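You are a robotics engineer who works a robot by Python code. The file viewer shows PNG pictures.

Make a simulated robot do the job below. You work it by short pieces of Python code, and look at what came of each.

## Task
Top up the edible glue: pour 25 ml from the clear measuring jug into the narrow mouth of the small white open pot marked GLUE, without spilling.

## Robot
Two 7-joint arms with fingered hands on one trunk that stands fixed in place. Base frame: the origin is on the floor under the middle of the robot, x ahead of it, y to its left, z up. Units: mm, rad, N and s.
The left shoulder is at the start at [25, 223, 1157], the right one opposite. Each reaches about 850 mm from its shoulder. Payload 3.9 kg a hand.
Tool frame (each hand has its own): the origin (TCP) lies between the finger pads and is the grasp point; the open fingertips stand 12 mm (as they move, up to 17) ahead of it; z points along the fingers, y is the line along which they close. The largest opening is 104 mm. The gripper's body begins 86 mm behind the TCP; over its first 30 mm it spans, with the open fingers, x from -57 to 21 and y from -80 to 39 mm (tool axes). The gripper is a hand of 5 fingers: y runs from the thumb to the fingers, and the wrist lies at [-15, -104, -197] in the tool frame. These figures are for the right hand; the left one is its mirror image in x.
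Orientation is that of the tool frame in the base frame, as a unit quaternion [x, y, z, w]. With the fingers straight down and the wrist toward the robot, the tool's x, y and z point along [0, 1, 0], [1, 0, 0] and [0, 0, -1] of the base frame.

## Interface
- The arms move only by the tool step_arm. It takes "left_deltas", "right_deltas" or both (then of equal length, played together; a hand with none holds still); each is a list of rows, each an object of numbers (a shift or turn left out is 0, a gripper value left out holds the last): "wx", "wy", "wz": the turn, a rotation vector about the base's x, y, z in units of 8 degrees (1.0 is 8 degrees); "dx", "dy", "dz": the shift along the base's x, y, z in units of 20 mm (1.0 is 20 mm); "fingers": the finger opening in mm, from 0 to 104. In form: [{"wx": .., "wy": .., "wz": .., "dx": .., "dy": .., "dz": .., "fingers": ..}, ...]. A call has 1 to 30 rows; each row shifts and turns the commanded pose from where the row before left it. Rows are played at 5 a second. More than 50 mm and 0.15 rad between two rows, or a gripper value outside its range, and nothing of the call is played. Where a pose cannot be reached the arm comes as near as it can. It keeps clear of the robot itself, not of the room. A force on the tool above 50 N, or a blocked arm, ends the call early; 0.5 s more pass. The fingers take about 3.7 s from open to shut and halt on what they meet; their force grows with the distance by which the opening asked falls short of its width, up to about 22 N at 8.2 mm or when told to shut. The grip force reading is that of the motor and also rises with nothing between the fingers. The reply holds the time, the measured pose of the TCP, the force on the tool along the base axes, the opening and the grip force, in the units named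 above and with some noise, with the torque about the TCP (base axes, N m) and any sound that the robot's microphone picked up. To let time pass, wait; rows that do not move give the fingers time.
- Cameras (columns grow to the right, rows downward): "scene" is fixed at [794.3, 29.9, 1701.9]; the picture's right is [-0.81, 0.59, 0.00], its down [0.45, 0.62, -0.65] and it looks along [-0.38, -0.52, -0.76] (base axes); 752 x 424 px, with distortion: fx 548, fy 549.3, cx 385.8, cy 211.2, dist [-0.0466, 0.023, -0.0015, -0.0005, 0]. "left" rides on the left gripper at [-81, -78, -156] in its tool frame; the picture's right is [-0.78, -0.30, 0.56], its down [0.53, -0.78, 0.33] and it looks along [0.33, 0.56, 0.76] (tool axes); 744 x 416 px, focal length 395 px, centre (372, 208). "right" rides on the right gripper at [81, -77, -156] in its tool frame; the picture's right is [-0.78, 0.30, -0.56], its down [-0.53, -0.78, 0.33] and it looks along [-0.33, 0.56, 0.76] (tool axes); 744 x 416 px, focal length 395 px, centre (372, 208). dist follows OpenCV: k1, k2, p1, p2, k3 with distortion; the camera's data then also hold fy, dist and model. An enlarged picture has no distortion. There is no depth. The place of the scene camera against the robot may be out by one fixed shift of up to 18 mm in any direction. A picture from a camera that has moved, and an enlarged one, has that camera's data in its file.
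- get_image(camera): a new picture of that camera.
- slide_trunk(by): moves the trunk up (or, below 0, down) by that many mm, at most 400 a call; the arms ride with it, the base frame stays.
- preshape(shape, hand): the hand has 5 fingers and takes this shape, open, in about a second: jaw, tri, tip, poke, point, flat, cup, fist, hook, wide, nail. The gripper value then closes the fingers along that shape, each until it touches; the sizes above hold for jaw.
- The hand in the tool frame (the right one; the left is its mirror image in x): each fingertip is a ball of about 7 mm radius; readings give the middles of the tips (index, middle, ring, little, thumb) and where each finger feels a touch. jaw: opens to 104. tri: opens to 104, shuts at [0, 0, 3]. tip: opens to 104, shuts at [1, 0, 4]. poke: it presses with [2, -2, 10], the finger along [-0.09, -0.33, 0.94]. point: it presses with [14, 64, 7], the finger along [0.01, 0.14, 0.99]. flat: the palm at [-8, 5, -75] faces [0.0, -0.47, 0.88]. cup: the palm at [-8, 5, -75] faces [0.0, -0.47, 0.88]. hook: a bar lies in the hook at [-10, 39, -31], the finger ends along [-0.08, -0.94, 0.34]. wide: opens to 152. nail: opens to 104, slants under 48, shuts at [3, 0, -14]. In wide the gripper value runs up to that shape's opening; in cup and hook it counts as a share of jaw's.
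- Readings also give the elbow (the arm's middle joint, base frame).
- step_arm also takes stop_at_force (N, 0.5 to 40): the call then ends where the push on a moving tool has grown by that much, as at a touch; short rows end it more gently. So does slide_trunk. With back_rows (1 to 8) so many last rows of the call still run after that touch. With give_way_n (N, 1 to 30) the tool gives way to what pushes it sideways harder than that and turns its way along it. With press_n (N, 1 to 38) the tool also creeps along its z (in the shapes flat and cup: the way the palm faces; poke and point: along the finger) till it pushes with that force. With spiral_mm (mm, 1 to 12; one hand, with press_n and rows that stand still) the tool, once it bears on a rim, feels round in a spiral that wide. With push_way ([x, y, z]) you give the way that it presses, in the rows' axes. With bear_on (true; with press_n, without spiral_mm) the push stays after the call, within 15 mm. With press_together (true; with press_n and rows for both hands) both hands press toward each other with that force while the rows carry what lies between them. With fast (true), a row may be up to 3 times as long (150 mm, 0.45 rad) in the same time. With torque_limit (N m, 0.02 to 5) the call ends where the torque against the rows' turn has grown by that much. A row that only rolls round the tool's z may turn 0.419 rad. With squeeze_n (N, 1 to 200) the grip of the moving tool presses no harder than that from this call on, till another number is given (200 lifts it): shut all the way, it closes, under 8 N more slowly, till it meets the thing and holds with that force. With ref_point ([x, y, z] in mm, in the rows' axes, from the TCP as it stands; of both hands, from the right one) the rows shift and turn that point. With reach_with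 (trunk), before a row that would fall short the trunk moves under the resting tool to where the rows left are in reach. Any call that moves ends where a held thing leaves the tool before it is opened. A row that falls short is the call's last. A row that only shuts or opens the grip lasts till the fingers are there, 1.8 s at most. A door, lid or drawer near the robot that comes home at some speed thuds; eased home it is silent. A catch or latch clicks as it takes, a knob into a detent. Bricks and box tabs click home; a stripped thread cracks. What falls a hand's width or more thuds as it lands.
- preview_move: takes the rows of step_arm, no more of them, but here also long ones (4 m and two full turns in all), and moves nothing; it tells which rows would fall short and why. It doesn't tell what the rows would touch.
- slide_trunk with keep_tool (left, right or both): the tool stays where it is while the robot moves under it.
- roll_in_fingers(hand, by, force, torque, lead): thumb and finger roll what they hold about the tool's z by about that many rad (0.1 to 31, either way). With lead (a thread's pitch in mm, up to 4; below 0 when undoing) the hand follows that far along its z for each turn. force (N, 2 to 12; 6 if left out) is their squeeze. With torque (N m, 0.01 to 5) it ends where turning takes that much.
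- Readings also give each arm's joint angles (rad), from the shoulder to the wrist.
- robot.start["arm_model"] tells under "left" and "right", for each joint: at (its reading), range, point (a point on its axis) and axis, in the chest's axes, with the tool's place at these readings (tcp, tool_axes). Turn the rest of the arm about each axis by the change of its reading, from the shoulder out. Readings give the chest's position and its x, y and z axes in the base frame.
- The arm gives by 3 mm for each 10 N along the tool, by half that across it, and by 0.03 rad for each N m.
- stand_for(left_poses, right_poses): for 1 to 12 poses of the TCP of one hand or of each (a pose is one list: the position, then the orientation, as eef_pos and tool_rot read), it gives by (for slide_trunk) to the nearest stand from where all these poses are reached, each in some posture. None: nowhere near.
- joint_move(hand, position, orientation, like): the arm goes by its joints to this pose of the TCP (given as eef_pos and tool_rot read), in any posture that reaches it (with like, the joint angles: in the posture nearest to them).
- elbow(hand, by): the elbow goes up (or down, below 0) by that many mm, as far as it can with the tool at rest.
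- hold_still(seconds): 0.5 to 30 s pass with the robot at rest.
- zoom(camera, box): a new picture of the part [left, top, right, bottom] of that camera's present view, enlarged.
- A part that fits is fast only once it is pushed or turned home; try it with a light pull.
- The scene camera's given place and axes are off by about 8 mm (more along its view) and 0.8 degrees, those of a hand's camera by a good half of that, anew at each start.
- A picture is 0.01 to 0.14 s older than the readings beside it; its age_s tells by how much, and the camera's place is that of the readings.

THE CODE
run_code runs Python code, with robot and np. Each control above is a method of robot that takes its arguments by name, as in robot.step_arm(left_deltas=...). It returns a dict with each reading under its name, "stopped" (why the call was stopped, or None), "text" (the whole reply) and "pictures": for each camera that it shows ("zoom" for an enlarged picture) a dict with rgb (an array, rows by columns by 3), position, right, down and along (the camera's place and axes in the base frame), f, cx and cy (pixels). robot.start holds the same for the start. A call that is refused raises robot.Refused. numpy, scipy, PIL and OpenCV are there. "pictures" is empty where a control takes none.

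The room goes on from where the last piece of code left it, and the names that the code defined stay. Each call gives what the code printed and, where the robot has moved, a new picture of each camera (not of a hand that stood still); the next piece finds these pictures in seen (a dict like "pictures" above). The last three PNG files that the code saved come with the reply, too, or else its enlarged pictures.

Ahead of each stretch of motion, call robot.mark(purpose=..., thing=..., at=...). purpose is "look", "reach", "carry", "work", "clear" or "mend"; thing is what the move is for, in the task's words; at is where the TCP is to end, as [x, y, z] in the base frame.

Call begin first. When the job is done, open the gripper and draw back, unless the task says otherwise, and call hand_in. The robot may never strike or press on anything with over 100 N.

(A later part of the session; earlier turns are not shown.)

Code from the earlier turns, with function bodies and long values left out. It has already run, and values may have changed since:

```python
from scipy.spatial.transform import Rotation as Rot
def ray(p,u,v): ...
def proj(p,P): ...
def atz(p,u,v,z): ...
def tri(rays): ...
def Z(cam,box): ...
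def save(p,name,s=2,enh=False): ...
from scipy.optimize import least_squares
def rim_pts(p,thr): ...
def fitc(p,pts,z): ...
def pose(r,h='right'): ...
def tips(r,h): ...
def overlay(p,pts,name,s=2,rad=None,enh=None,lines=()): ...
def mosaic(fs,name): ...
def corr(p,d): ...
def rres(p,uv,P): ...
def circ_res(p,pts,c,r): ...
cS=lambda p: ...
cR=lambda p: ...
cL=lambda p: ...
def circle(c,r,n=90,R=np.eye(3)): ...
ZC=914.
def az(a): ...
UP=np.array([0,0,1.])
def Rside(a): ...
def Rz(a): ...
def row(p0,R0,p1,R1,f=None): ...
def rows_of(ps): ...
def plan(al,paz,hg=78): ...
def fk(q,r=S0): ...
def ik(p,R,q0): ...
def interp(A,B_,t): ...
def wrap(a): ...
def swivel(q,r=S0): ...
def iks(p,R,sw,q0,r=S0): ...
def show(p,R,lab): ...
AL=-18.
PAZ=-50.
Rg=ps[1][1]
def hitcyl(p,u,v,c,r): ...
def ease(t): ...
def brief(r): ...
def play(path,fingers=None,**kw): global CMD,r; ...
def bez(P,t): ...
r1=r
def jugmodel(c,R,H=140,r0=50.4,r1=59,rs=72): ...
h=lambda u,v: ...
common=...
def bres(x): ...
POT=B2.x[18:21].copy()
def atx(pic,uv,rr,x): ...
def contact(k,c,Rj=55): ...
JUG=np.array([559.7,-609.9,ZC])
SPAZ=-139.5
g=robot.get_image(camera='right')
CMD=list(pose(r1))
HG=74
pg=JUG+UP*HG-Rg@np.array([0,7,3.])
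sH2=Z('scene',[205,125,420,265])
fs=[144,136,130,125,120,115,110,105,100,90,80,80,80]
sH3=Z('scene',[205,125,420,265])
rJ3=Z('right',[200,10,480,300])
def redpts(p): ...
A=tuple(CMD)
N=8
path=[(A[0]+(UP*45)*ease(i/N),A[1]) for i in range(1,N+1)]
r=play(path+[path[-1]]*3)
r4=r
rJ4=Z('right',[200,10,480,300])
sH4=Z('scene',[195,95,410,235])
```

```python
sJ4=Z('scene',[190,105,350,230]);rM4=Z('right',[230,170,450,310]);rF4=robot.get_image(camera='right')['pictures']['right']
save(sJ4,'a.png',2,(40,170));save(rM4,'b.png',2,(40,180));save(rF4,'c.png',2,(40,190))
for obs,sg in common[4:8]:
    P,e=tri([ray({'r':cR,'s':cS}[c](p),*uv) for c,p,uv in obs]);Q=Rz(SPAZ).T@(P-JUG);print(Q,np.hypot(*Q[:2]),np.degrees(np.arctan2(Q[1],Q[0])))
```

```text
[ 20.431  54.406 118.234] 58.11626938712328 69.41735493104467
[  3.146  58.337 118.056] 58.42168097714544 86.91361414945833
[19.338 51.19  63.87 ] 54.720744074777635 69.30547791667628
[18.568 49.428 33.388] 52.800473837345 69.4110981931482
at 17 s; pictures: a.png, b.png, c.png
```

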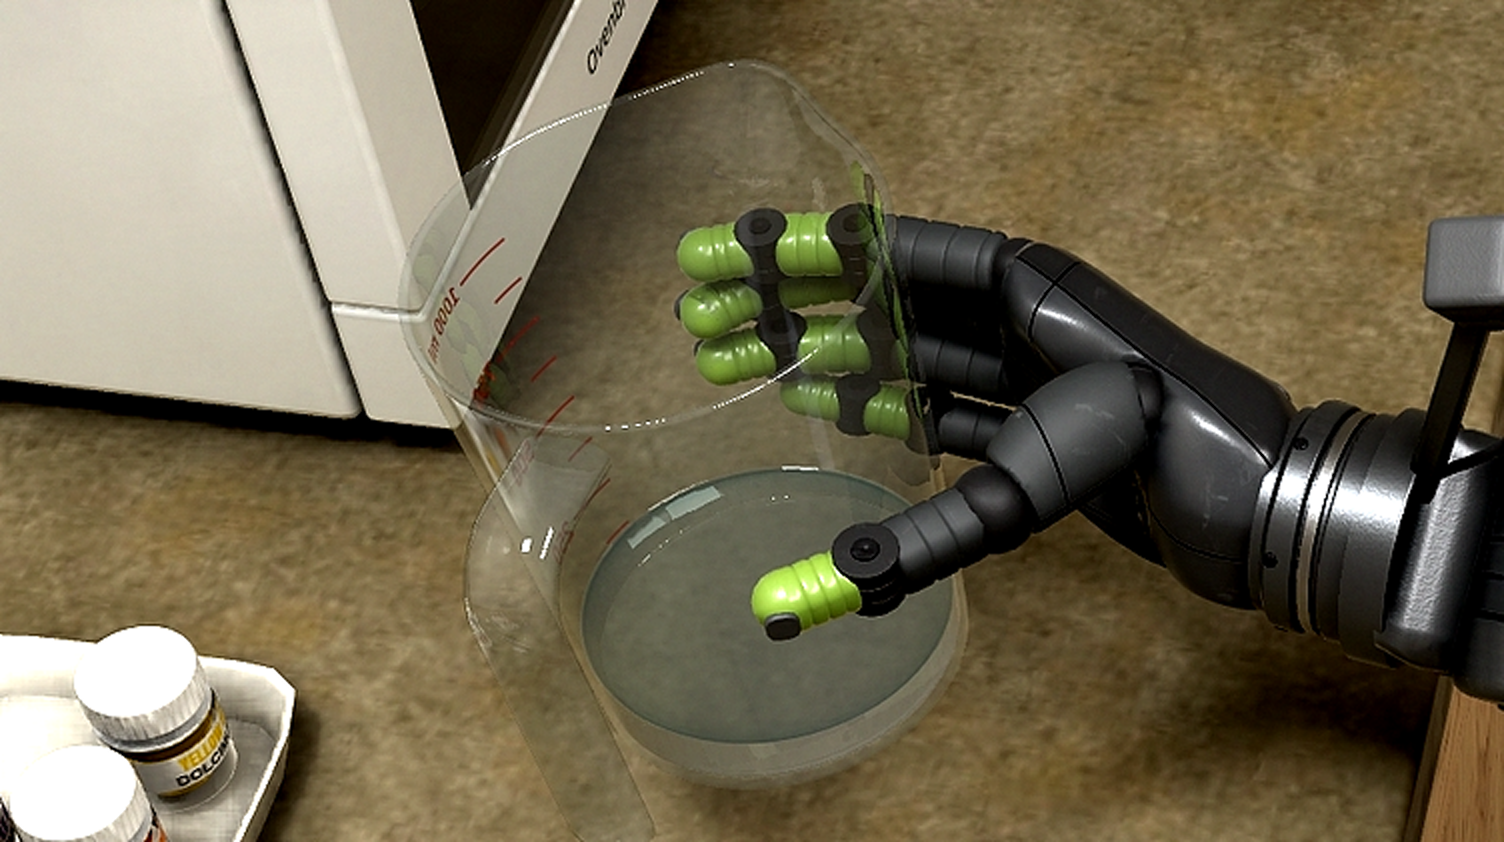

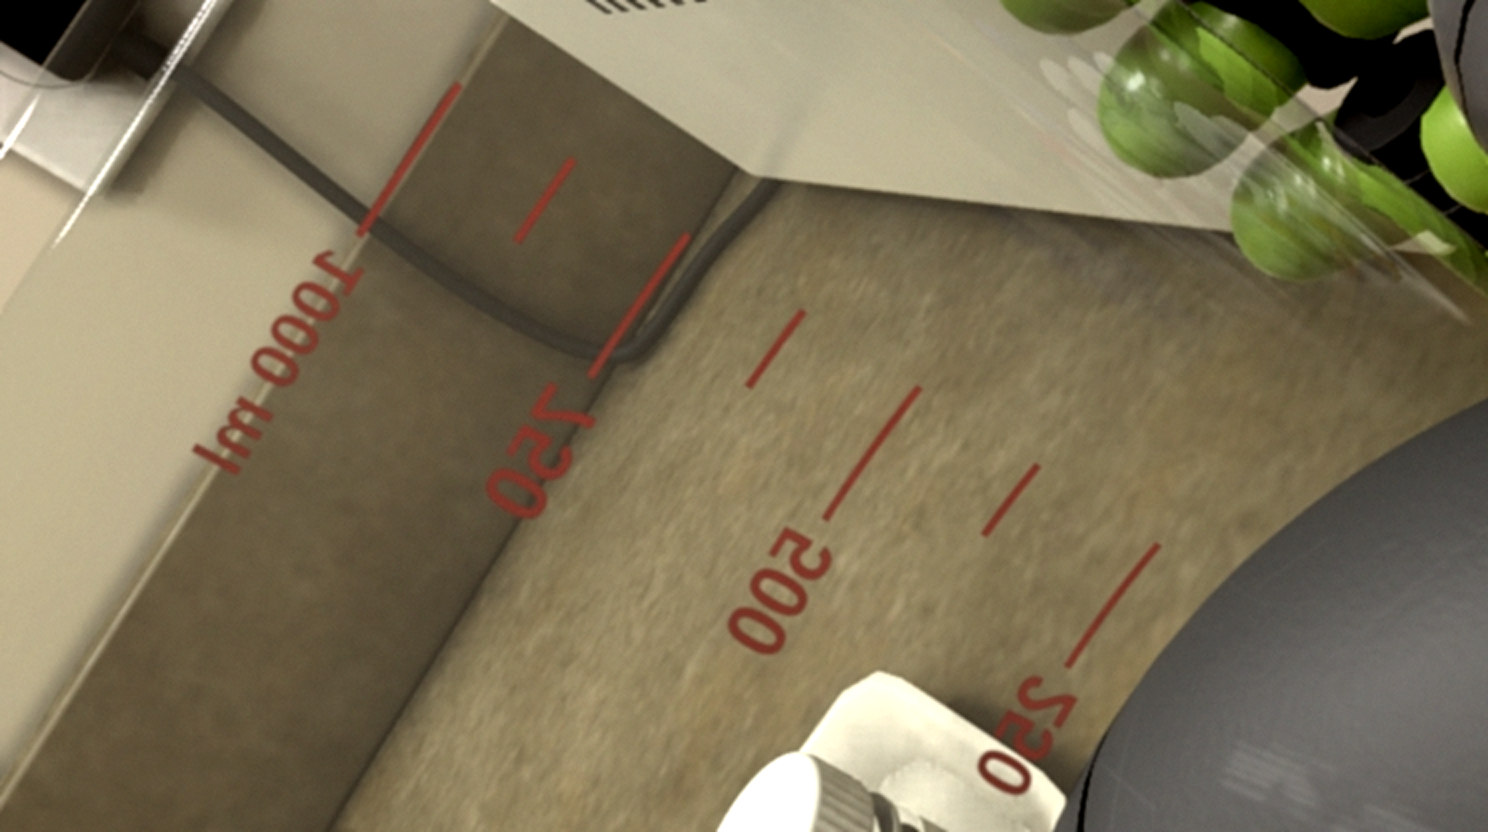

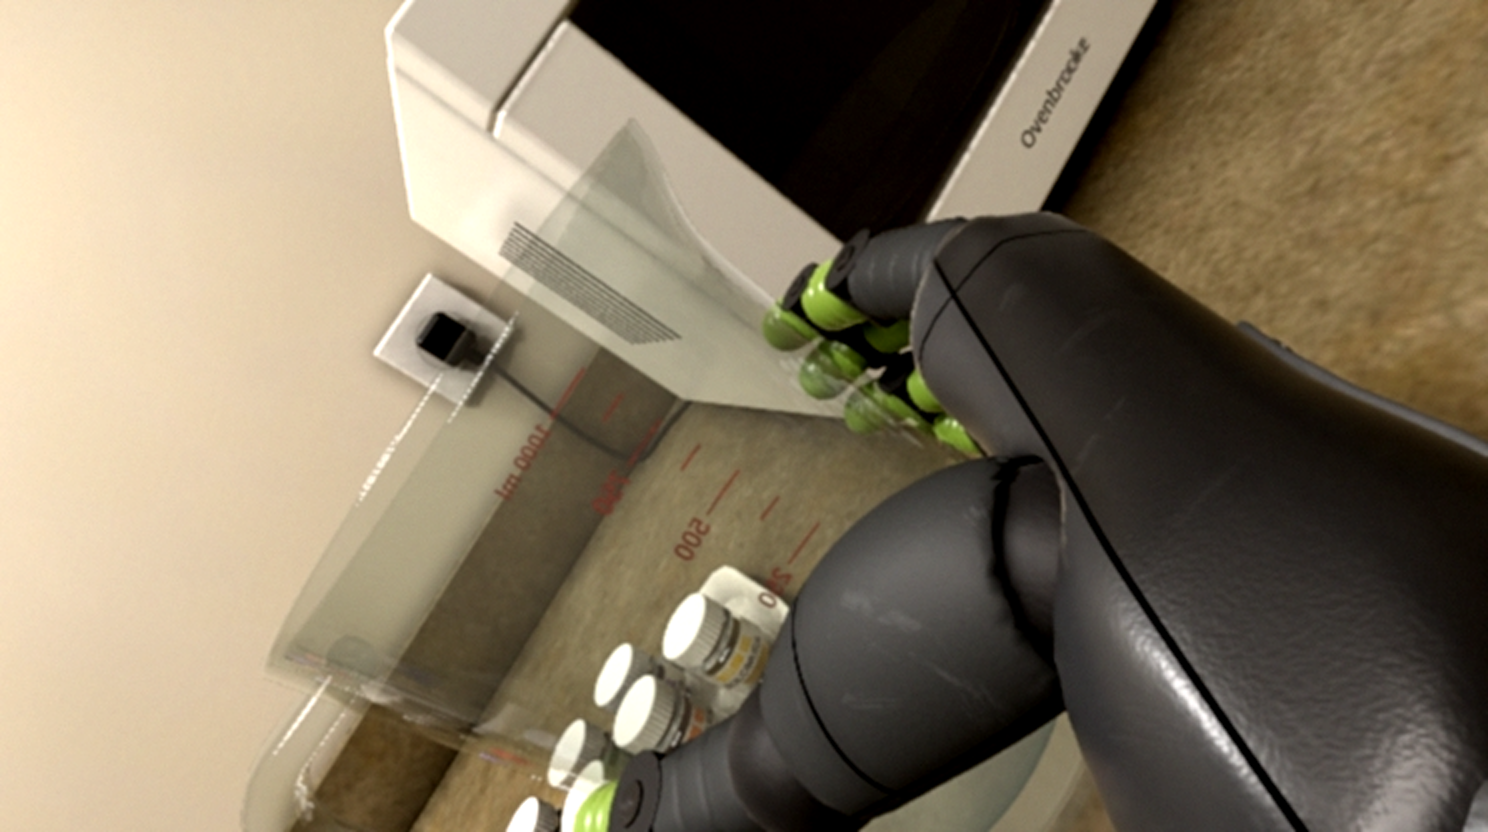

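```python
MK={'1000a':[20.43,54.41,118.2],'1000b':[3.15,58.2,118.1],'500a':[19.3,51.2,63.87],'250a':[18.57,49.43,33.39],'500b':[2.95,54.64,63.87],'250b':[2.85,52.7,33.39],'tip':[71.2,0,141]}
MK={k:np.array(v) for k,v in MK.items()}
HJ=141.2
tt=np.radians(np.linspace(-180,180,1441));rr=59.6+11.6*np.exp(-(np.degrees(tt)/16.5)**2)
RIM=np.stack([rr*np.cos(tt),rr*np.sin(tt),HJ+0*tt],1);BOT=circle([0,0,1.],50.4,1440)
def curve_res(p,uv,W):
    o,d=ray(p,*uv);v=W-o;return np.linalg.norm(v-np.outer(v@d,d),axis=1).min()
def fitjug(pts,curves,c0,R0_):
    def f(x):
        c=c0+x[:3];R=Rot.from_rotvec(x[3:]/100).as_matrix()@R0_;out=[]
        for p,uv,k in pts: out+=list(rres(p,uv,c+R@MK[k]))
        for p,uvs,C in curves:
            W=c+C@R.T;out+=[curve_res(p,uv,W) for uv in uvs]
        return np.r_[out,x*0.01]
    s=least_squares(f,np.zeros(6)+.01,diff_step=None)
    return c0+s.x[:3],Rot.from_rotvec(s.x[3:]/100).as_matrix()@R0_,s.fun
S_=cS(sJ4);M_=cR(rM4);F_=cR(rF4)
c4,R4,res=fitjug([(S_,h(504,239),'1000a'),(S_,h(461,285),'1000b'),(S_,h(574,396),'500a'),(S_,h(609,478),'250a'),(M_,h(458,85),'1000a'),(M_,h(360,235),'1000b'),(M_,h(919,387),'500a'),(M_,h(826,519),'500b'),(M_,h(1158,544),'250a'),(M_,h(1068,667),'250b'),(F_,h(632,118),'tip')],
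 [(S_,np.array([(400,292),(425,222),(490,158),(560,120),(735,61),(800,90),(855,160),(890,230),(812,357),(720,408),(620,430),(450,394)])/2,RIM),(F_,np.array([(267,666),(360,497),(436,376),(515,318),(450,420),(400,660)][:3])/2,RIM),(S_,np.array([(680,775),(760,790),(850,770),(930,715)])/2,BOT)],JUG+[5,4,45],Rz(SPAZ))
print(res.round(1));p,R=pose(r4)
cJ=R.T@(c4-p);RJ=R.T@R4
print(c4,R4[:,2],np.degrees(np.arccos(R4[2,2])),np.degrees(np.arctan2(R4[1,0],R4[0,0])));print(cJ,RJ,cJ+RJ@MK['tip'],cJ+RJ@[0,0,73])
```

```text
[ 0.5  0.3  0.3  0.   0.4  0.5  0.7  0.8  0.1  0.1  0.2 -0.2  0.1  0.3 -0.  -0.   0.1  0.5  0.   0.1 -0.4  1.6  0.9  0.2  0.1  0.2  1.2  0.7  2.8  0.1  0.2
  0.1  0.5  1.   0.7  0.2  0.5  0.4  1.2  1.8  2.  -0.   0.  -0.   0.1  0.1 -0.1]
[ 561.88  -603.385  957.328] [ 0.063 -0.056  0.996] 4.801592471434867 -142.3456179095364
[-76.086  -1.521   1.621] [[ 0.022 -0.082  0.996]
 [ 0.825  0.564  0.029]
 [-0.564  0.822  0.08 ]] [ 65.942  61.286 -27.253] [-3.352  0.575  7.475]
at 17 s; pictures: none, as the robot has not moved
```

```python
hh=np.linspace(1,141,561)
def vol(th,rl,hl=141):
    t=np.radians(th);ri=48.1+(hh-1)*0.064
    x0=rl+(hh-hl)/np.tan(t)
    u=np.clip(x0/ri,-1,1);A=ri**2*(np.arccos(u)-u*np.sqrt(1-u*u));return np.trapezoid(A,hh)/1000 if hasattr(np,'trapezoid') else np.trapz(A,hh)/1000
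for th in (55,60,62,64,66,68,70,72,74,76,78,80): print(th,round(vol(th,69)),round(vol(th,55.3,113)),round(vol(th,57.1)))
def tool_for(lip,paz,th):
    Rj=Rot.from_rotvec(az(paz+90)*np.radians(th)).as_matrix()@Rz(paz);R=Rj@RJ.T
    return lip-R@(cJ+RJ@MK['tip']),R
HP=np.array([[x,y,z] for x in (14,-11,-35,-52) for y,z in [(72,5),(74,-15),(72,-45),(48,-82),(10,-115)]]+[[-58,0,-90],[-58,-40,-125]])
JP=np.vstack([circle([0,0,hq],50.4+9.2*hq/141,36) for hq in range(0,141,10)]+[RIM[::10],[[-95,0,30]]])
def clear(p,R):
    W=p+np.vstack([HP,cJ+JP@RJ.T])@R.T
    d=np.hypot(np.maximum(np.linalg.norm(W[:,:2]-POT[:2],axis=1)-28,0),np.maximum(W[:,2]-POT[2],0))
    out=(W[:,:2]-[692,-230.4])@[-.7071,.7071]
    dc=np.hypot(np.maximum(out,0),np.maximum(W[:,2]-ZC,0))
    w=p+R@[-15,-104,-197];ow=(w[:2]-[692,-230.4])@[-.7071,.7071]
    return round(d.min(),1),round(dc.min(),1),round(np.hypot(max(ow,0),max(w[2]-ZC,0)))
A=tuple(CMD)
E1_=tool_for(POT+UP*118-az(PAZ)*35,PAZ,20)
N=30;path=[]
for i in range(1,N+1):
    t=ease(i/N)
    Ru=interp(A,tool_for(POT,PAZ,0),t)[1]
    th=20*ease(max(0,(i/N-.55)/.45))
    path.append((bez([A[0],[545,-520,1075],[535,-320,1085],E1_[0]],t),Rot.from_rotvec(az(PAZ+90)*np.radians(th)).as_matrix()@Ru))
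print(E1_[0],np.array([clear(*x) for x in path]).T)
def tiltpose(th):
    return tool_for(POT+UP*np.interp(th,[20,40,50,57,63,68],[118,66,42,28,19,14])-az(PAZ)*np.interp(th,[20,40,57,63],[35,18,6,4]),PAZ,th)
tp=[tiltpose(t) for t in (30,40,50,57,63,68,75,82)]
print(np.array([clear(*x) for x in tp]).T,[x[0].round() for x in tp])
print(robot.preview_move(right_deltas=rows_of([A]+path[2::3]+tp))['text'])
```

```text
55 356 297 489
60 248 225 378
62 210 199 336
64 173 174 295
66 140 150 256
68 109 128 219
70 82 107 185
72 58 88 152
74 37 70 121
76 20 54 93
78 8 39 68
80 1 26 45
[ 568.121 -255.811 1045.085] [[173.4 170.  164.6 157.3 148.1 137.4 125.5 112.9 100.3  89.   80.3  75.3  74.9  66.   54.5  45.3  39.   34.8  33.   32.7  34.9  38.6  33.8  31.5  27.2  26.2
   27.5  29.7  30.9  31. ]
 [ 39.1  40.3  42.2  44.7  47.7  51.   54.6  58.3  62.   65.5  68.8  71.7  74.2  76.1  77.5  78.3  78.4  77.5  75.6  72.9  69.6  66.4  64.7  64.1  64.2  59.8
   55.8  52.7  50.8  50.2]
 [118.  120.  123.  127.  131.  137.  143.  149.  155.  162.  167.  172.  176.  179.  181.  181.  180.  179.  176.  173.  168.  163.  156.  149.  141.  134.
  128.  123.  120.  119. ]]
[[ 27.7  17.7  12.3  12.9  15.3  14.1  14.1  14. ]
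 [ 38.1  34.2  30.6  25.   24.4  26.9  33.2  40.2]
 [113.  107.  103.  101.  102.  105.  113.  121. ]] [array([ 570., -258., 1035.]), array([ 574., -263., 1025.]), array([ 579., -268., 1017.]), array([ 583., -274., 1014.]), array([ 586., -277., 1015.]), array([ 588., -279., 1017.]), array([ 591., -284., 1028.]), array([ 596., -288., 1037.])]
every row is in reach
right fingertips at the last pose, as now bent (base frame): [[633.0, -278.0, 983.0], [623.0, -263.0, 986.0], [612.0, -251.0, 985.0], [590.0, -250.0, 975.0], [568.0, -304.0, 1086.0]]
at 17 s; pictures: scene
```

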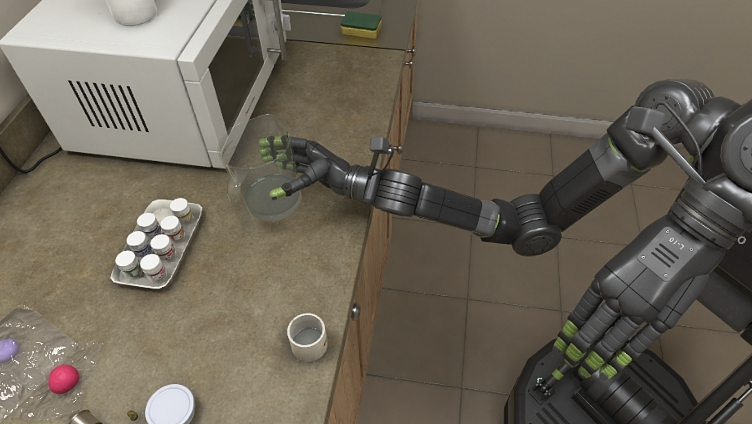

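```python
robot.mark(purpose='carry',thing='clear measuring jug',at=E1_[0].tolist())
r=play(path);brief(r)
r5=r;rM5=Z('right',[230,170,450,310]);sJ5=Z('scene',[270,200,480,380])
save(sJ5,'a.png',2,(30,170));save(rM5,'b.png',2,(40,180))
```

```text
t 23.7 stopped None
  right_eef_pos [569.1, -257.5, 1043.6]
  right_tool_rot [0.531, 0.282, 0.58, -0.549]
  right_wrist_force [0.7, -0.1, -2.1]
  right_moment [-0.06, -0.02, 0.01]
  right_finger_gap 103.6
  right_grip_force 16.1
  right_shape wide
  right_fingertips [[5.8, 65.1, -1.0], [-10.7, 60.8, 1.0], [-28.2, 58.5, 0.8], [-43.4, 56.4, -18.5], [-0.1, -58.1, 1.0]]
  right_touch [[8.5, 55.0, -21.3], [-10.8, 55.8, 1.4], [-27.2, 54.2, -2.1], None, [0.4, -53.4, -3.8]]
  right_joint angles [0.897, 1.187, -1.122, 1.681, 0.726, 0.316, 2.499]
  right_elbow [138.6, -520.0, 1069.5]
  right joints allow a turn about the tool's z of [0.175, -2.094]
  trunk travel left (down, up) [-274.0, 118.0]
  chest position [-13.9, -2.4, 1157.8]
  chest axes [[0.9986, 0.0001, -0.0532], [0.0, 1.0, 0.0021], [0.0532, -0.0021, 0.9986]]
  err [ 0.979 -1.689 -1.485] [ 0.486 -0.073 -0.046]
at 24 s; pictures: scene, right, a.png, b.png
```

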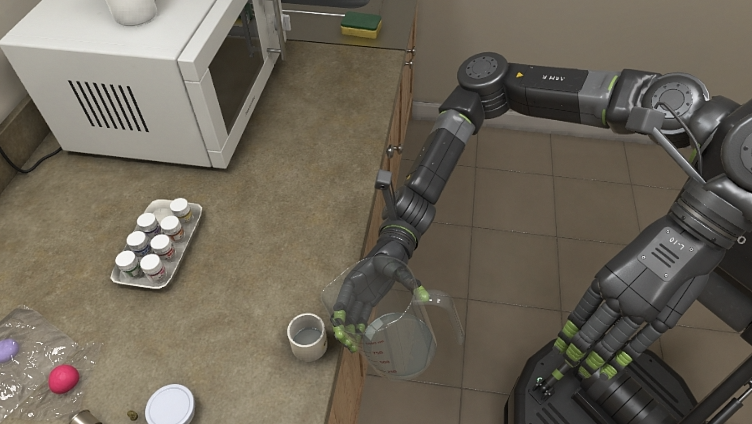

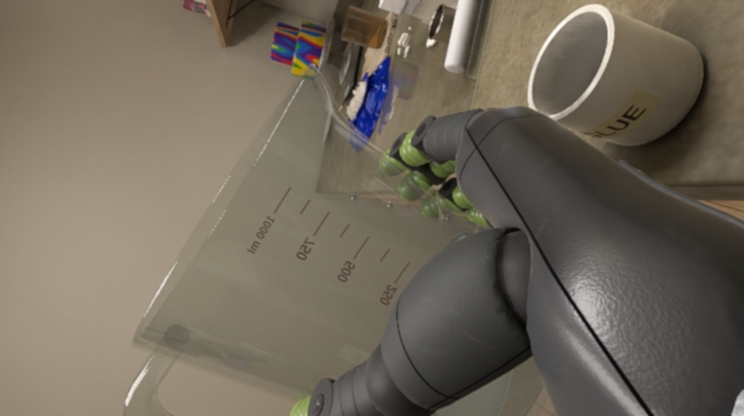

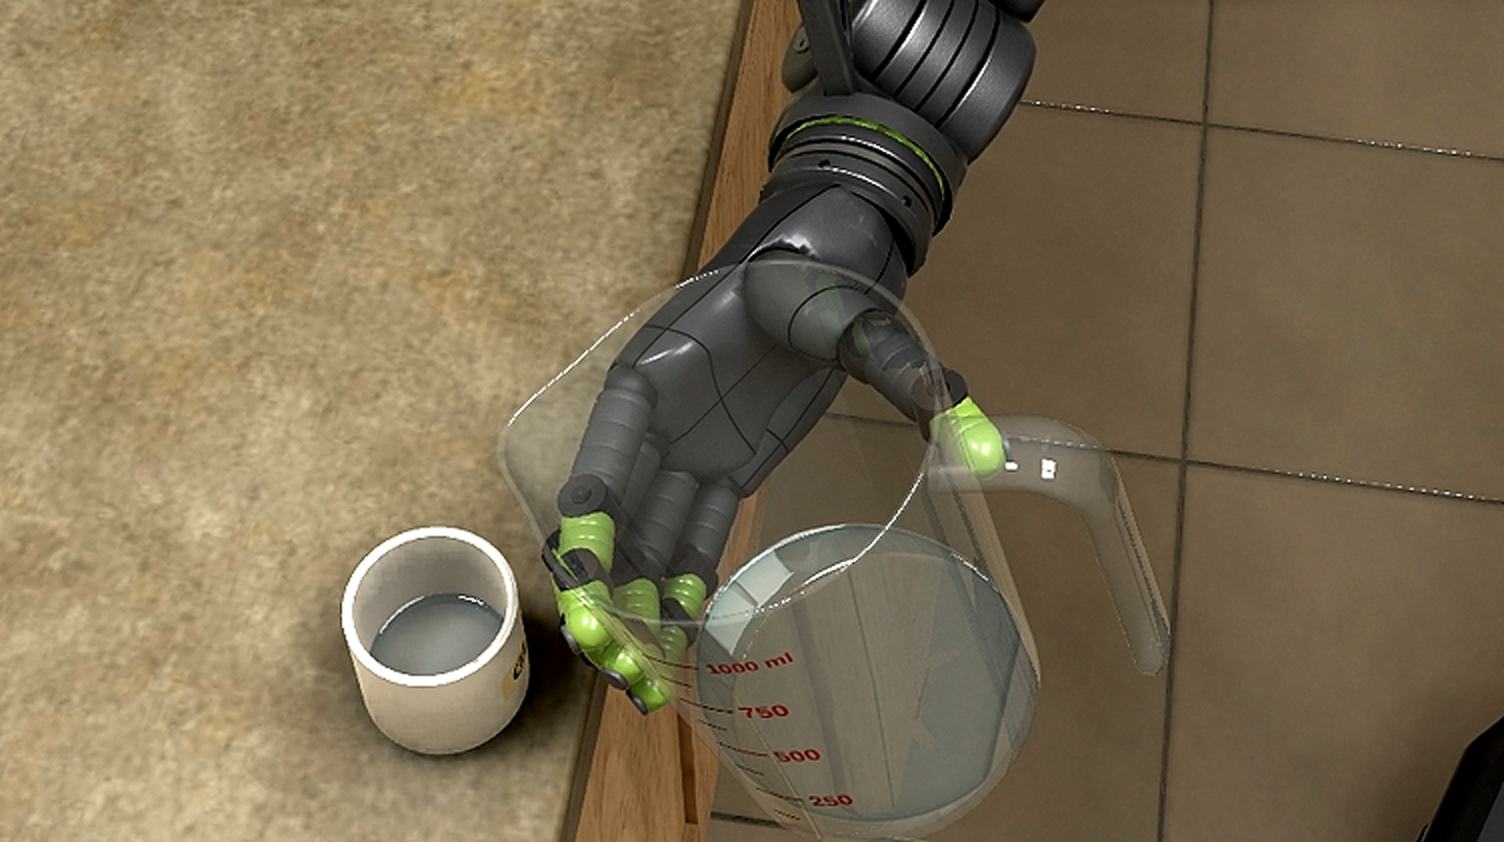

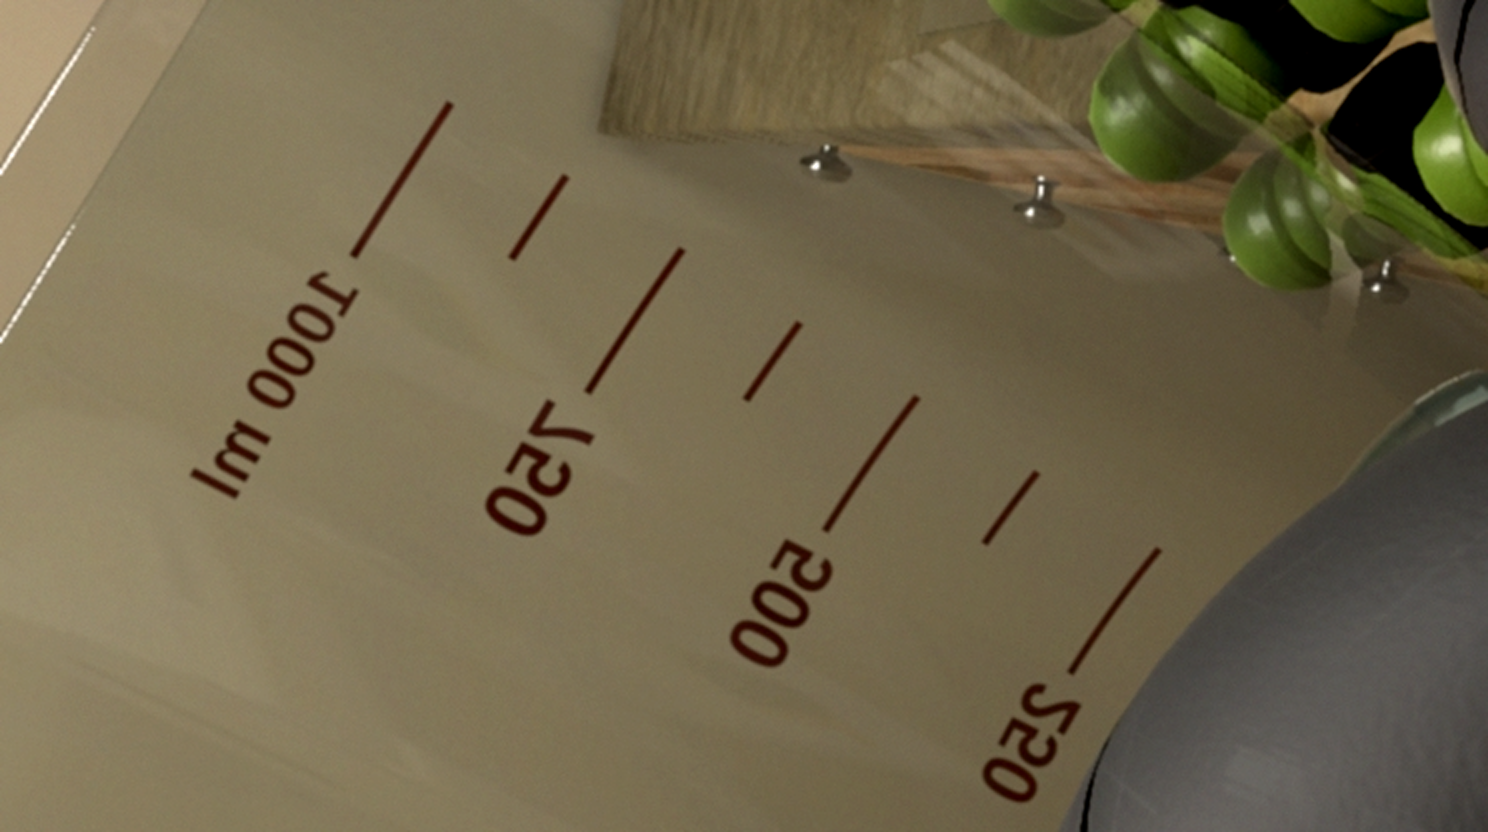

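```python
q5=np.array(r['right_joint angles']);print(swivel(q5,r))
for th in (20,35,50,60,70,80):
    for sw in (20,40,55,65,75,85,95,105):
        q,e=iks(*tiltpose(th),sw,q5,r)
        if q[5]<0:q[4]+=np.pi;q[5]*=-1;q[6]+=np.pi
        q[4]=wrap(q[4]);q[6]=wrap(q[6]);print(th,sw,q.round(2),'| other',wrap(q[4]+np.pi).round(2),wrap(q[6]+np.pi).round(2))
tp=[tiltpose(t) for t in np.linspace(22,82,30)]
print(robot.preview_move(right_deltas=rows_of([tuple(CMD)]+tp))['text'])
```

```text
88.9655074261078
20 20 [ 0.36  0.42  0.19  1.68 -1.58  0.85 -2.15] | other 1.56 0.99
20 40 [ 0.34  0.67 -0.04  1.68 -1.33  0.58 -2.2 ] | other 1.82 0.94
20 55 [ 0.38  0.85 -0.25  1.68 -1.01  0.39 -2.37] | other 2.13 0.77
20 65 [ 0.45  0.97 -0.43  1.68 -0.64  0.29 -2.64] | other 2.5 0.5
20 75 [ 0.57  1.08 -0.66  1.68 -0.07  0.25 -3.12] | other 3.07 0.02
20 85 [ 0.78  1.17 -0.97  1.68  0.53  0.28  2.65] | other -2.61 -0.49
20 95 [ 1.09  1.21 -1.38  1.68  0.94  0.37  2.34] | other -2.2 -0.8
20 105 [ 1.45  1.21 -1.83  1.68  1.2   0.49  2.18] | other -1.95 -0.96
35 20 [ 0.33  0.4   0.19  1.68 -1.59  0.84 -1.93] | other 1.55 1.22
35 40 [ 0.31  0.65 -0.05  1.68 -1.34  0.57 -1.97] | other 1.8 1.17
35 55 [ 0.35  0.83 -0.26  1.68 -1.02  0.38 -2.14] | other 2.12 1.0
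35 65 [ 0.42  0.95 -0.43  1.68 -0.64  0.28 -2.42] | other 2.5 0.72
35 75 [ 0.54  1.06 -0.65  1.68 -0.05  0.23 -2.92] | other 3.09 0.23
35 85 [ 0.74  1.15 -0.95  1.68  0.57  0.27  2.84] | other -2.57 -0.3
35 95 [ 1.03  1.2  -1.35  1.68  0.98  0.37  2.54] | other -2.17 -0.61
35 105 [ 1.37  1.2  -1.79  1.68  1.22  0.49  2.39] | other -1.92 -0.75
50 20 [ 0.32  0.39  0.19  1.66 -1.6   0.84 -1.69] | other 1.54 1.46
50 40 [ 0.3   0.64 -0.05  1.66 -1.35  0.57 -1.73] | other 1.79 1.42
50 55 [ 0.34  0.82 -0.26  1.66 -1.03  0.38 -1.89] | other 2.11 1.25
50 65 [ 0.41  0.94 -0.44  1.66 -0.67  0.28 -2.16] | other 2.48 0.99
50 75 [ 0.52  1.04 -0.66  1.66 -0.08  0.23 -2.64] | other 3.06 0.5
50 85 [ 0.71  1.13 -0.95  1.66  0.55  0.27  3.11] | other -2.59 -0.03
50 95 [ 0.99  1.18 -1.33  1.66  0.96  0.36  2.79] | other -2.18 -0.35
50 105 [ 1.32  1.19 -1.76  1.66  1.21  0.48  2.64] | other -1.93 -0.5
60 20 [ 0.33  0.4   0.19  1.65 -1.62  0.85 -1.5 ] | other 1.52 1.64
60 40 [ 0.31  0.64 -0.05  1.65 -1.37  0.58 -1.54] | other 1.77 1.61
60 55 [ 0.34  0.82 -0.26  1.65 -1.07  0.39 -1.68] | other 2.08 1.46
60 65 [ 0.41  0.94 -0.44  1.65 -0.72  0.29 -1.93] | other 2.43 1.21
60 75 [ 0.53  1.04 -0.66  1.65 -0.15  0.23 -2.4 ] | other 2.99 0.74
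60 85 [ 0.72  1.13 -0.95  1.65  0.5   0.26 -2.95] | other -2.65 0.19
60 95 [ 1.    1.18 -1.33  1.65  0.93  0.34  2.99] | other -2.21 -0.15
60 105 [ 1.32  1.18 -1.76  1.65  1.2   0.46  2.83] | other -1.94 -0.31
70 20 [ 0.34  0.4   0.19  1.66 -1.65  0.86 -1.29] | other 1.49 1.86
70 40 [ 0.32  0.65 -0.05  1.66 -1.42  0.59 -1.3 ] | other 1.72 1.84
70 55 [ 0.35  0.83 -0.26  1.66 -1.14  0.4  -1.42] | other 2.0 1.72
70 65 [ 0.42  0.95 -0.43  1.66 -0.82  0.29 -1.64] | other 2.32 1.5
70 75 [ 0.54  1.06 -0.66  1.66 -0.27  0.22 -2.1 ] | other 2.87 1.04
70 85 [ 0.74  1.14 -0.96  1.66  0.43  0.23 -2.7 ] | other -2.71 0.44
70 95 [ 1.03  1.19 -1.34  1.66  0.92  0.32 -3.09] | other -2.22 0.05
70 105 [ 1.36  1.19 -1.78  1.66  1.2   0.43  3.02] | other -1.94 -0.12
80 20 [ 0.36  0.42  0.19  1.68 -1.69  0.89 -1.04] | other 1.45 2.1
80 40 [ 0.34  0.67 -0.04  1.68 -1.47  0.62 -1.04] | other 1.67 2.1
80 55 [ 0.38  0.85 -0.25  1.68 -1.23  0.42 -1.13] | other 1.91 2.02
80 65 [ 0.45  0.97 -0.43  1.68 -0.96  0.3  -1.3 ] | other 2.18 1.84
80 75 [ 0.57  1.08 -0.66  1.68 -0.45  0.21 -1.71] | other 2.69 1.44
80 85 [ 0.78  1.16 -0.97  1.68  0.3   0.2  -2.37] | other -2.84 0.78
80 95 [ 1.09  1.21 -1.38  1.68  0.87  0.28 -2.84] | other -2.27 0.3
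80 105 [ 1.45  1.21 -1.83  1.68  1.18  0.4  -3.05] | other -1.96 0.09
right hand would fall short: row 28, 30 (row 28: joint 3, 7 at its end (1 is at the shoulder); short by 3.0 mm and 0.035 rad; another posture of the arm reaches the last pose; with reach_with the robot looks for a place from which the rows are in reach)
right fingertips at the last pose, as now bent (base frame): [[633.0, -278.0, 984.0], [622.0, -265.0, 986.0], [612.0, -251.0, 986.0], [589.0, -250.0, 974.0], [566.0, -304.0, 1085.0]]
at 24 s; pictures: scene
```

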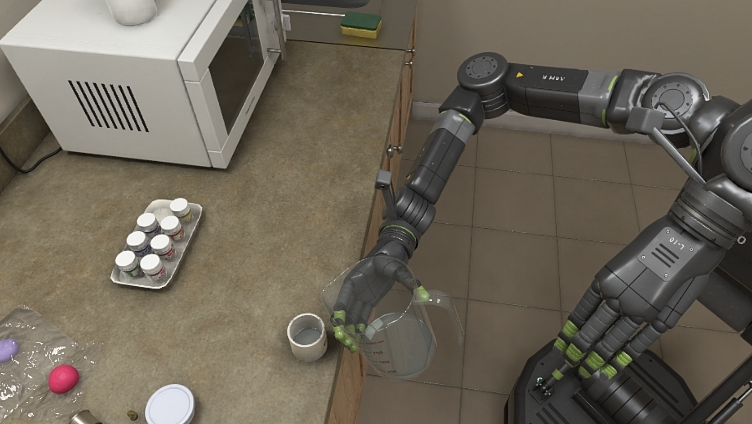

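```python
def tiltpose(th,paz):
    pa=-50+(paz+50)*ease(np.clip((th-20)/28,0,1))
    return tool_for(POT+UP*np.interp(th,[20,40,50,57,63,68],[118,70,46,30,20,14])-az(pa)*np.interp(th,[20,40,57,63],[35,20,7,4]),pa,th)
ths=np.linspace(23,110,30)
for paz in (-40,-58,-64,-70,-78,-86):
    t=robot.preview_move(right_deltas=rows_of([tuple(CMD)]+[tiltpose(t,paz) for t in ths]))['text'].split('\n')[0];print(paz,t[:230])
    q=q5.copy()
    for th in np.arange(21,81,1.):
        q,e=ik(*tiltpose(th,paz),q)
        if th in (35,50,65,80): print('   ',th,q.round(2),round(swivel(q)),round(e,2))
```

```text
-40 right hand would fall short: row 17, 18, 19, 20, 21, 22, 23, 24, 25, 26, 27, 28, 29, 30 (row 17: joint 3, 7 at its end (1 is at the shoulder); short by 5.0 mm and 0.035 rad; another posture of the arm reaches the last pose; with r
    35.0 [ 1.03  1.21 -1.34  1.61  0.62  0.45  2.89] 95 0.0
    50.0 [ 1.62  1.15 -2.16  1.53  0.94  0.72  3.  ] 116 0.0
    65.0 [ 1.86  1.03 -2.57  1.57  1.31  0.84  3.  ] 130 15.0
    80.0 [ 1.95  1.08 -2.57  1.73  1.54  0.7   3.  ] 126 40.17
-58 every row is in reach
    35.0 [ 0.68  1.11 -0.88  1.73  0.99  0.17  2.4 ] 82 0.0
    50.0 [ 0.47  0.97 -0.58  1.74  1.12  0.    2.37] 69 0.0
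    65.0 [ 0.49  0.98 -0.61  1.73  1.26 -0.    2.51] 70 0.0
    80.0 [ 0.44  0.92 -0.44  1.76  1.29 -0.17  2.7 ] 62 0.0
-64 every row is in reach
    35.0 [ 0.49  0.99 -0.6   1.76  0.99  0.02  2.26] 70 0.0
    50.0 [ 0.32  0.67 -0.24  1.78  0.85 -0.26  2.35] 45 0.0
    65.0 [ 0.31  0.62 -0.19  1.77  0.94 -0.32  2.48] 41 0.0
    80.0 [ 0.33  0.55 -0.08  1.8   0.95 -0.48  2.68] 34 0.0
-70 every row is in reach
    35.0 [ 0.39  0.84 -0.39  1.78  0.87 -0.13  2.24] 57 0.0
    50.0 [ 0.31  0.45 -0.11  1.8   0.62 -0.39  2.37] 29 0.0
    65.0 [ 0.3   0.39 -0.05  1.79  0.7  -0.46  2.49] 25 0.0
    80.0 [ 0.34  0.31  0.04  1.83  0.72 -0.61  2.66] 18 0.0
-78 every row is in reach
    35.0 [ 0.34  0.67 -0.25  1.81  0.7  -0.27  2.25] 45 0.0
    50.0 [ 0.32  0.21 -0.01  1.8   0.35 -0.48  2.36] 13 0.0
    65.0 [ 0.33  0.14  0.06  1.79  0.43 -0.53  2.47] 8 0.0
    80.0 [ 0.37  0.06  0.15  1.83  0.46 -0.67  2.62] 0 0.0
-86 every row is in reach
    35.0 [ 0.33  0.52 -0.16  1.82  0.54 -0.36  2.26] 34 0.0
    50.0 [ 0.36 -0.01  0.07  1.77  0.1  -0.49  2.35] -2 0.0
    65.0 [ 0.37 -0.07  0.14  1.77  0.18 -0.53  2.46] -7 0.0
    80.0 [ 0.42 -0.16  0.23  1.8   0.22 -0.64  2.58] -14 0.0
at 24 s; pictures: scene
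```

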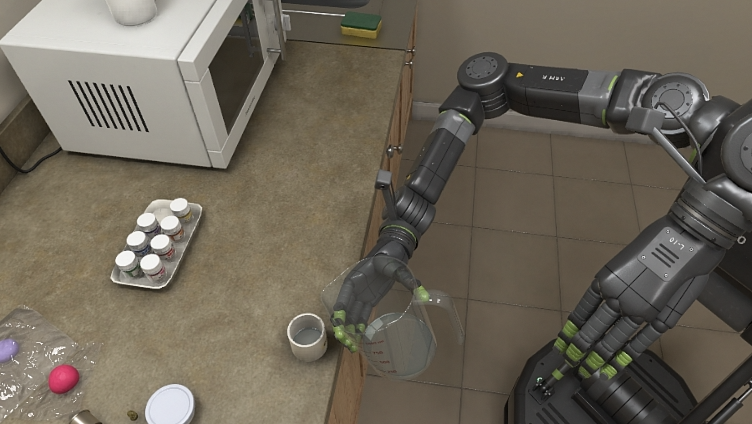

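```python
rF5=robot.get_image(camera='right')['pictures']['right'];rP5=Z('right',[480,0,744,150])
S_=cS(sJ5);M_=cR(rM5);F_=cR(rF5)
p,R=pose(r5)
c5,R5,res=fitjug([(S_,h(698,669),'1000b'),(S_,h(768,756),'500b'),(S_,h(802,800),'250b'),(S_,h(757,788),'250a'),(M_,h(450,103),'1000a'),(M_,h(354,257),'1000b'),(M_,h(917,397),'500a'),(M_,h(826,531),'500b'),(M_,h(1159,549),'250a'),(M_,h(1071,674),'250b'),(F_,(313,65),'tip')],
 [(S_,np.array([(497,455),(512,418),(580,357),(700,274),(790,258),(880,283),(935,350),(941,420),(920,480),(860,556),(760,609),(690,621),(520,510)])/2,RIM),(F_,[(134,339),(178,260),(222,190)],RIM)],p+R@cJ,R@RJ)
print(res.round(1))
cJ5=R.T@(c5-p);RJ5=R.T@R5
print(cJ5,cJ5+RJ5@MK['tip'],cJ5+RJ5@[0,0,73],np.degrees(Rot.from_matrix(RJ5@RJ.T).as_rotvec()))
b5=rim_pts(rP5,190);print([len(x) for x in b5])
for z in (963,965.4,968): print(z,fitc(cR(rP5),b5[0]+.5,z),fitc(cR(rP5),b5[1]+.5,z))
overlay(cR(rP5),[POT],'a.png',lines=[circle(POT,27.8),circle(POT,24.8),circle([*POT[:2],ZC],27.8)])
```

```text
[-0.9 -0.8 -0.9 -0.7 -0.3 -0.3 -1.  -0.8 -0.2  0.7 -0.1  0.2 -0.3  0.7 -0.4  0.4 -0.3  0.9 -0.4  0.5 -0.5  1.1  0.4  1.2  0.8  0.2  0.5  0.7  0.9  0.7  0.2
  0.2  0.9  1.2  1.   0.3  0.7  0.7  0.  -0.  -0.  -0.  -0.   0. ]
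[-76.199  -0.817   0.529] [ 67.039  59.987 -26.6  ] [-3.475 -0.048  6.82 ] [ 0.862 -0.327 -0.974]
[1182, 80, 30]
963 (array([ 653.244, -345.557,   26.724]), np.float64(1.3943637511940041)) (array([ 647.626, -339.962,   17.828]), np.float64(0.18764468193021147))
965.4 (array([ 649.697, -346.617,   26.211]), np.float64(1.3675822044237615)) (array([ 644.187, -341.129,   17.485]), np.float64(0.18404059022817845))
968 (array([ 645.854, -347.765,   25.655]), np.float64(1.338568862089329)) (array([ 640.461, -342.394,   17.114]), np.float64(0.18013615755095896))
at 24 s; pictures: a.png
```

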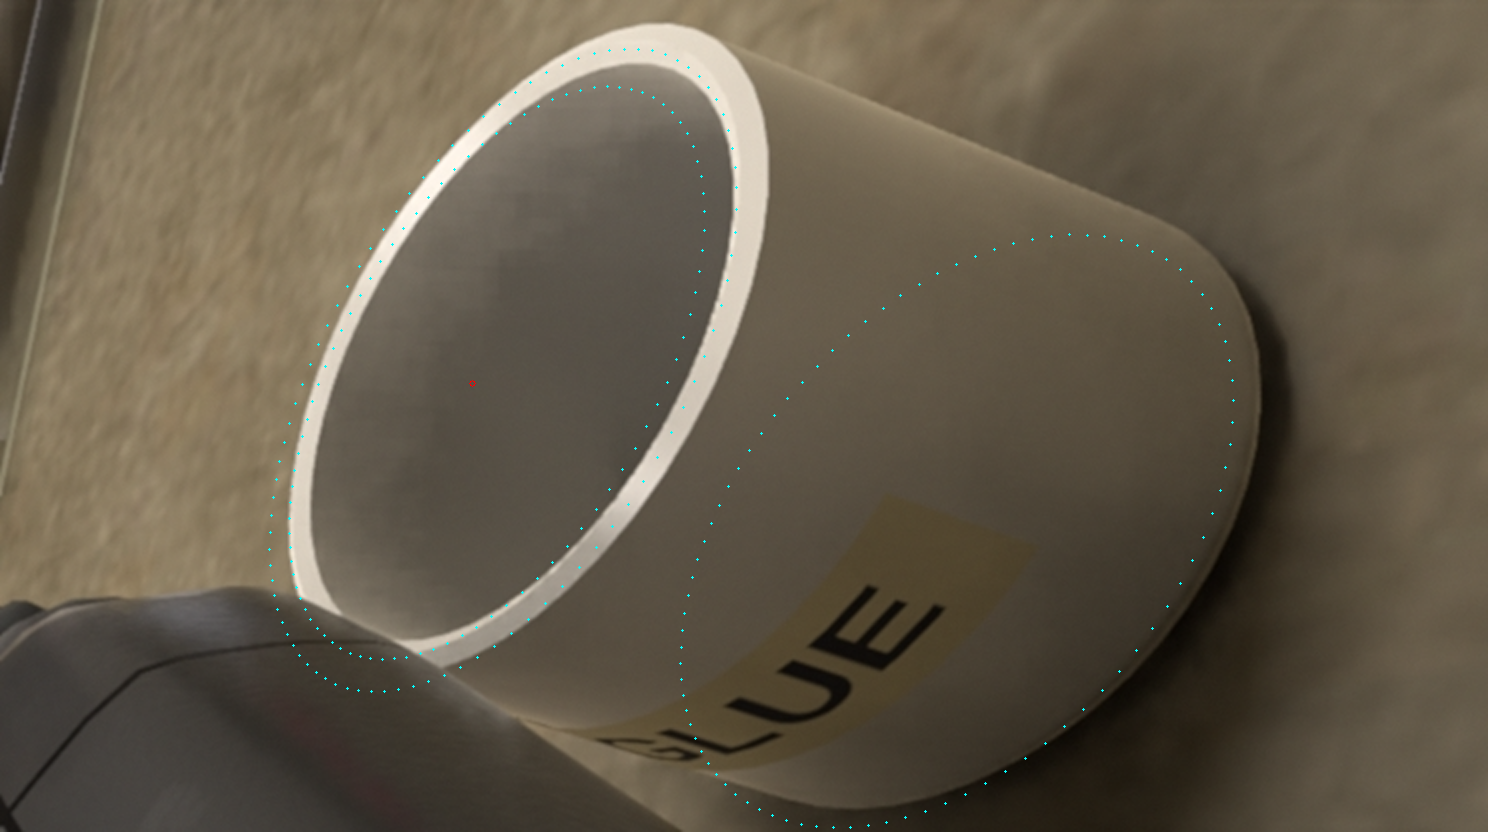

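```python
cJ4,RJ4=cJ.copy(),RJ.copy();cJ,RJ=cJ5,RJ5
POTS=POT.copy();POT=np.array([651.,-345.,965.]);PAZ=-62
A=tuple(CMD);Z0=tiltpose(20,PAZ);N=24;path=[]
for i in range(1,N+1):
    t=ease(i/N);p,R=tiltpose(20+37*t,PAZ);w=1-t
    path.append((p+(A[0]-Z0[0])*w,Rot.from_rotvec(Rot.from_matrix(A[1]@Z0[1].T).as_rotvec()*w).as_matrix()@R))
cl=np.array([clear(*x) for x in path]);print(cl.min(0))
pv=robot.preview_move(right_deltas=rows_of([A]+path+[tiltpose(t,PAZ) for t in (65,75,85,95)]))['text'];print(pv)
assert 'every row' in pv and cl[:,0].min()>13
robot.mark(purpose='work',thing='pour 25 ml from the measuring jug into the GLUE pot',at=tiltpose(72,PAZ)[0].tolist())
r=play(path);brief(r)
r6=r;rM6=Z('right',[230,170,450,310]);sJ6=Z('scene',[260,230,480,380]);rP6=Z('right',[250,0,500,140])
save(sJ6,'a.png',2,(30,170));save(rM6,'b.png',2,(40,180));save(rP6,'c.png',2,(30,200))
```

```text
[ 14.5  25.5 119. ]
every row is in reach
right fingertips at the last pose, as now bent (base frame): [[648.0, -278.0, 996.0], [641.0, -263.0, 1003.0], [634.0, -249.0, 1007.0], [611.0, -241.0, 999.0], [591.0, -311.0, 1101.0]]
t 28.6 stopped None
  right_eef_pos [601.4, -261.0, 1015.6]
  right_tool_rot [-0.491, 0.045, -0.577, 0.651]
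  right_wrist_force [0.0, 0.1, -2.8]
  right_moment [-0.03, -0.01, 0.0]
  right_finger_gap 102.4
  right_grip_force 16.3
  right_shape wide
  right_fingertips [[4.9, 65.0, -1.9], [-10.8, 62.1, 1.8], [-27.1, 59.1, 2.1], [-44.4, 55.9, -18.6], [0.8, -58.0, 0.6]]
  right_touch [[8.5, 56.3, -21.6], [-9.6, 55.7, 0.5], [-27.3, 53.9, -2.0], [-44.3, 47.3, -24.3], [0.6, -52.7, -4.1]]
  right_joint angles [0.328, 0.702, -0.246, 1.768, 1.018, -0.272, 2.358]
  right_elbow [114.3, -432.4, 916.7]
  right joints allow a turn about the tool's z of [0.175, -2.793]
  trunk travel left (down, up) [-274.0, 118.0]
  chest position [-14.0, -1.8, 1157.8]
  chest axes [[0.9986, 0.0001, -0.0531], [0.0, 1.0, 0.0017], [0.0531, -0.0017, 0.9986]]
  err [ 1.737  0.019 -0.341] [ 0.207 -0.178 -0.151]
at 29 s; pictures: scene, right, a.png, b.png, c.png
```

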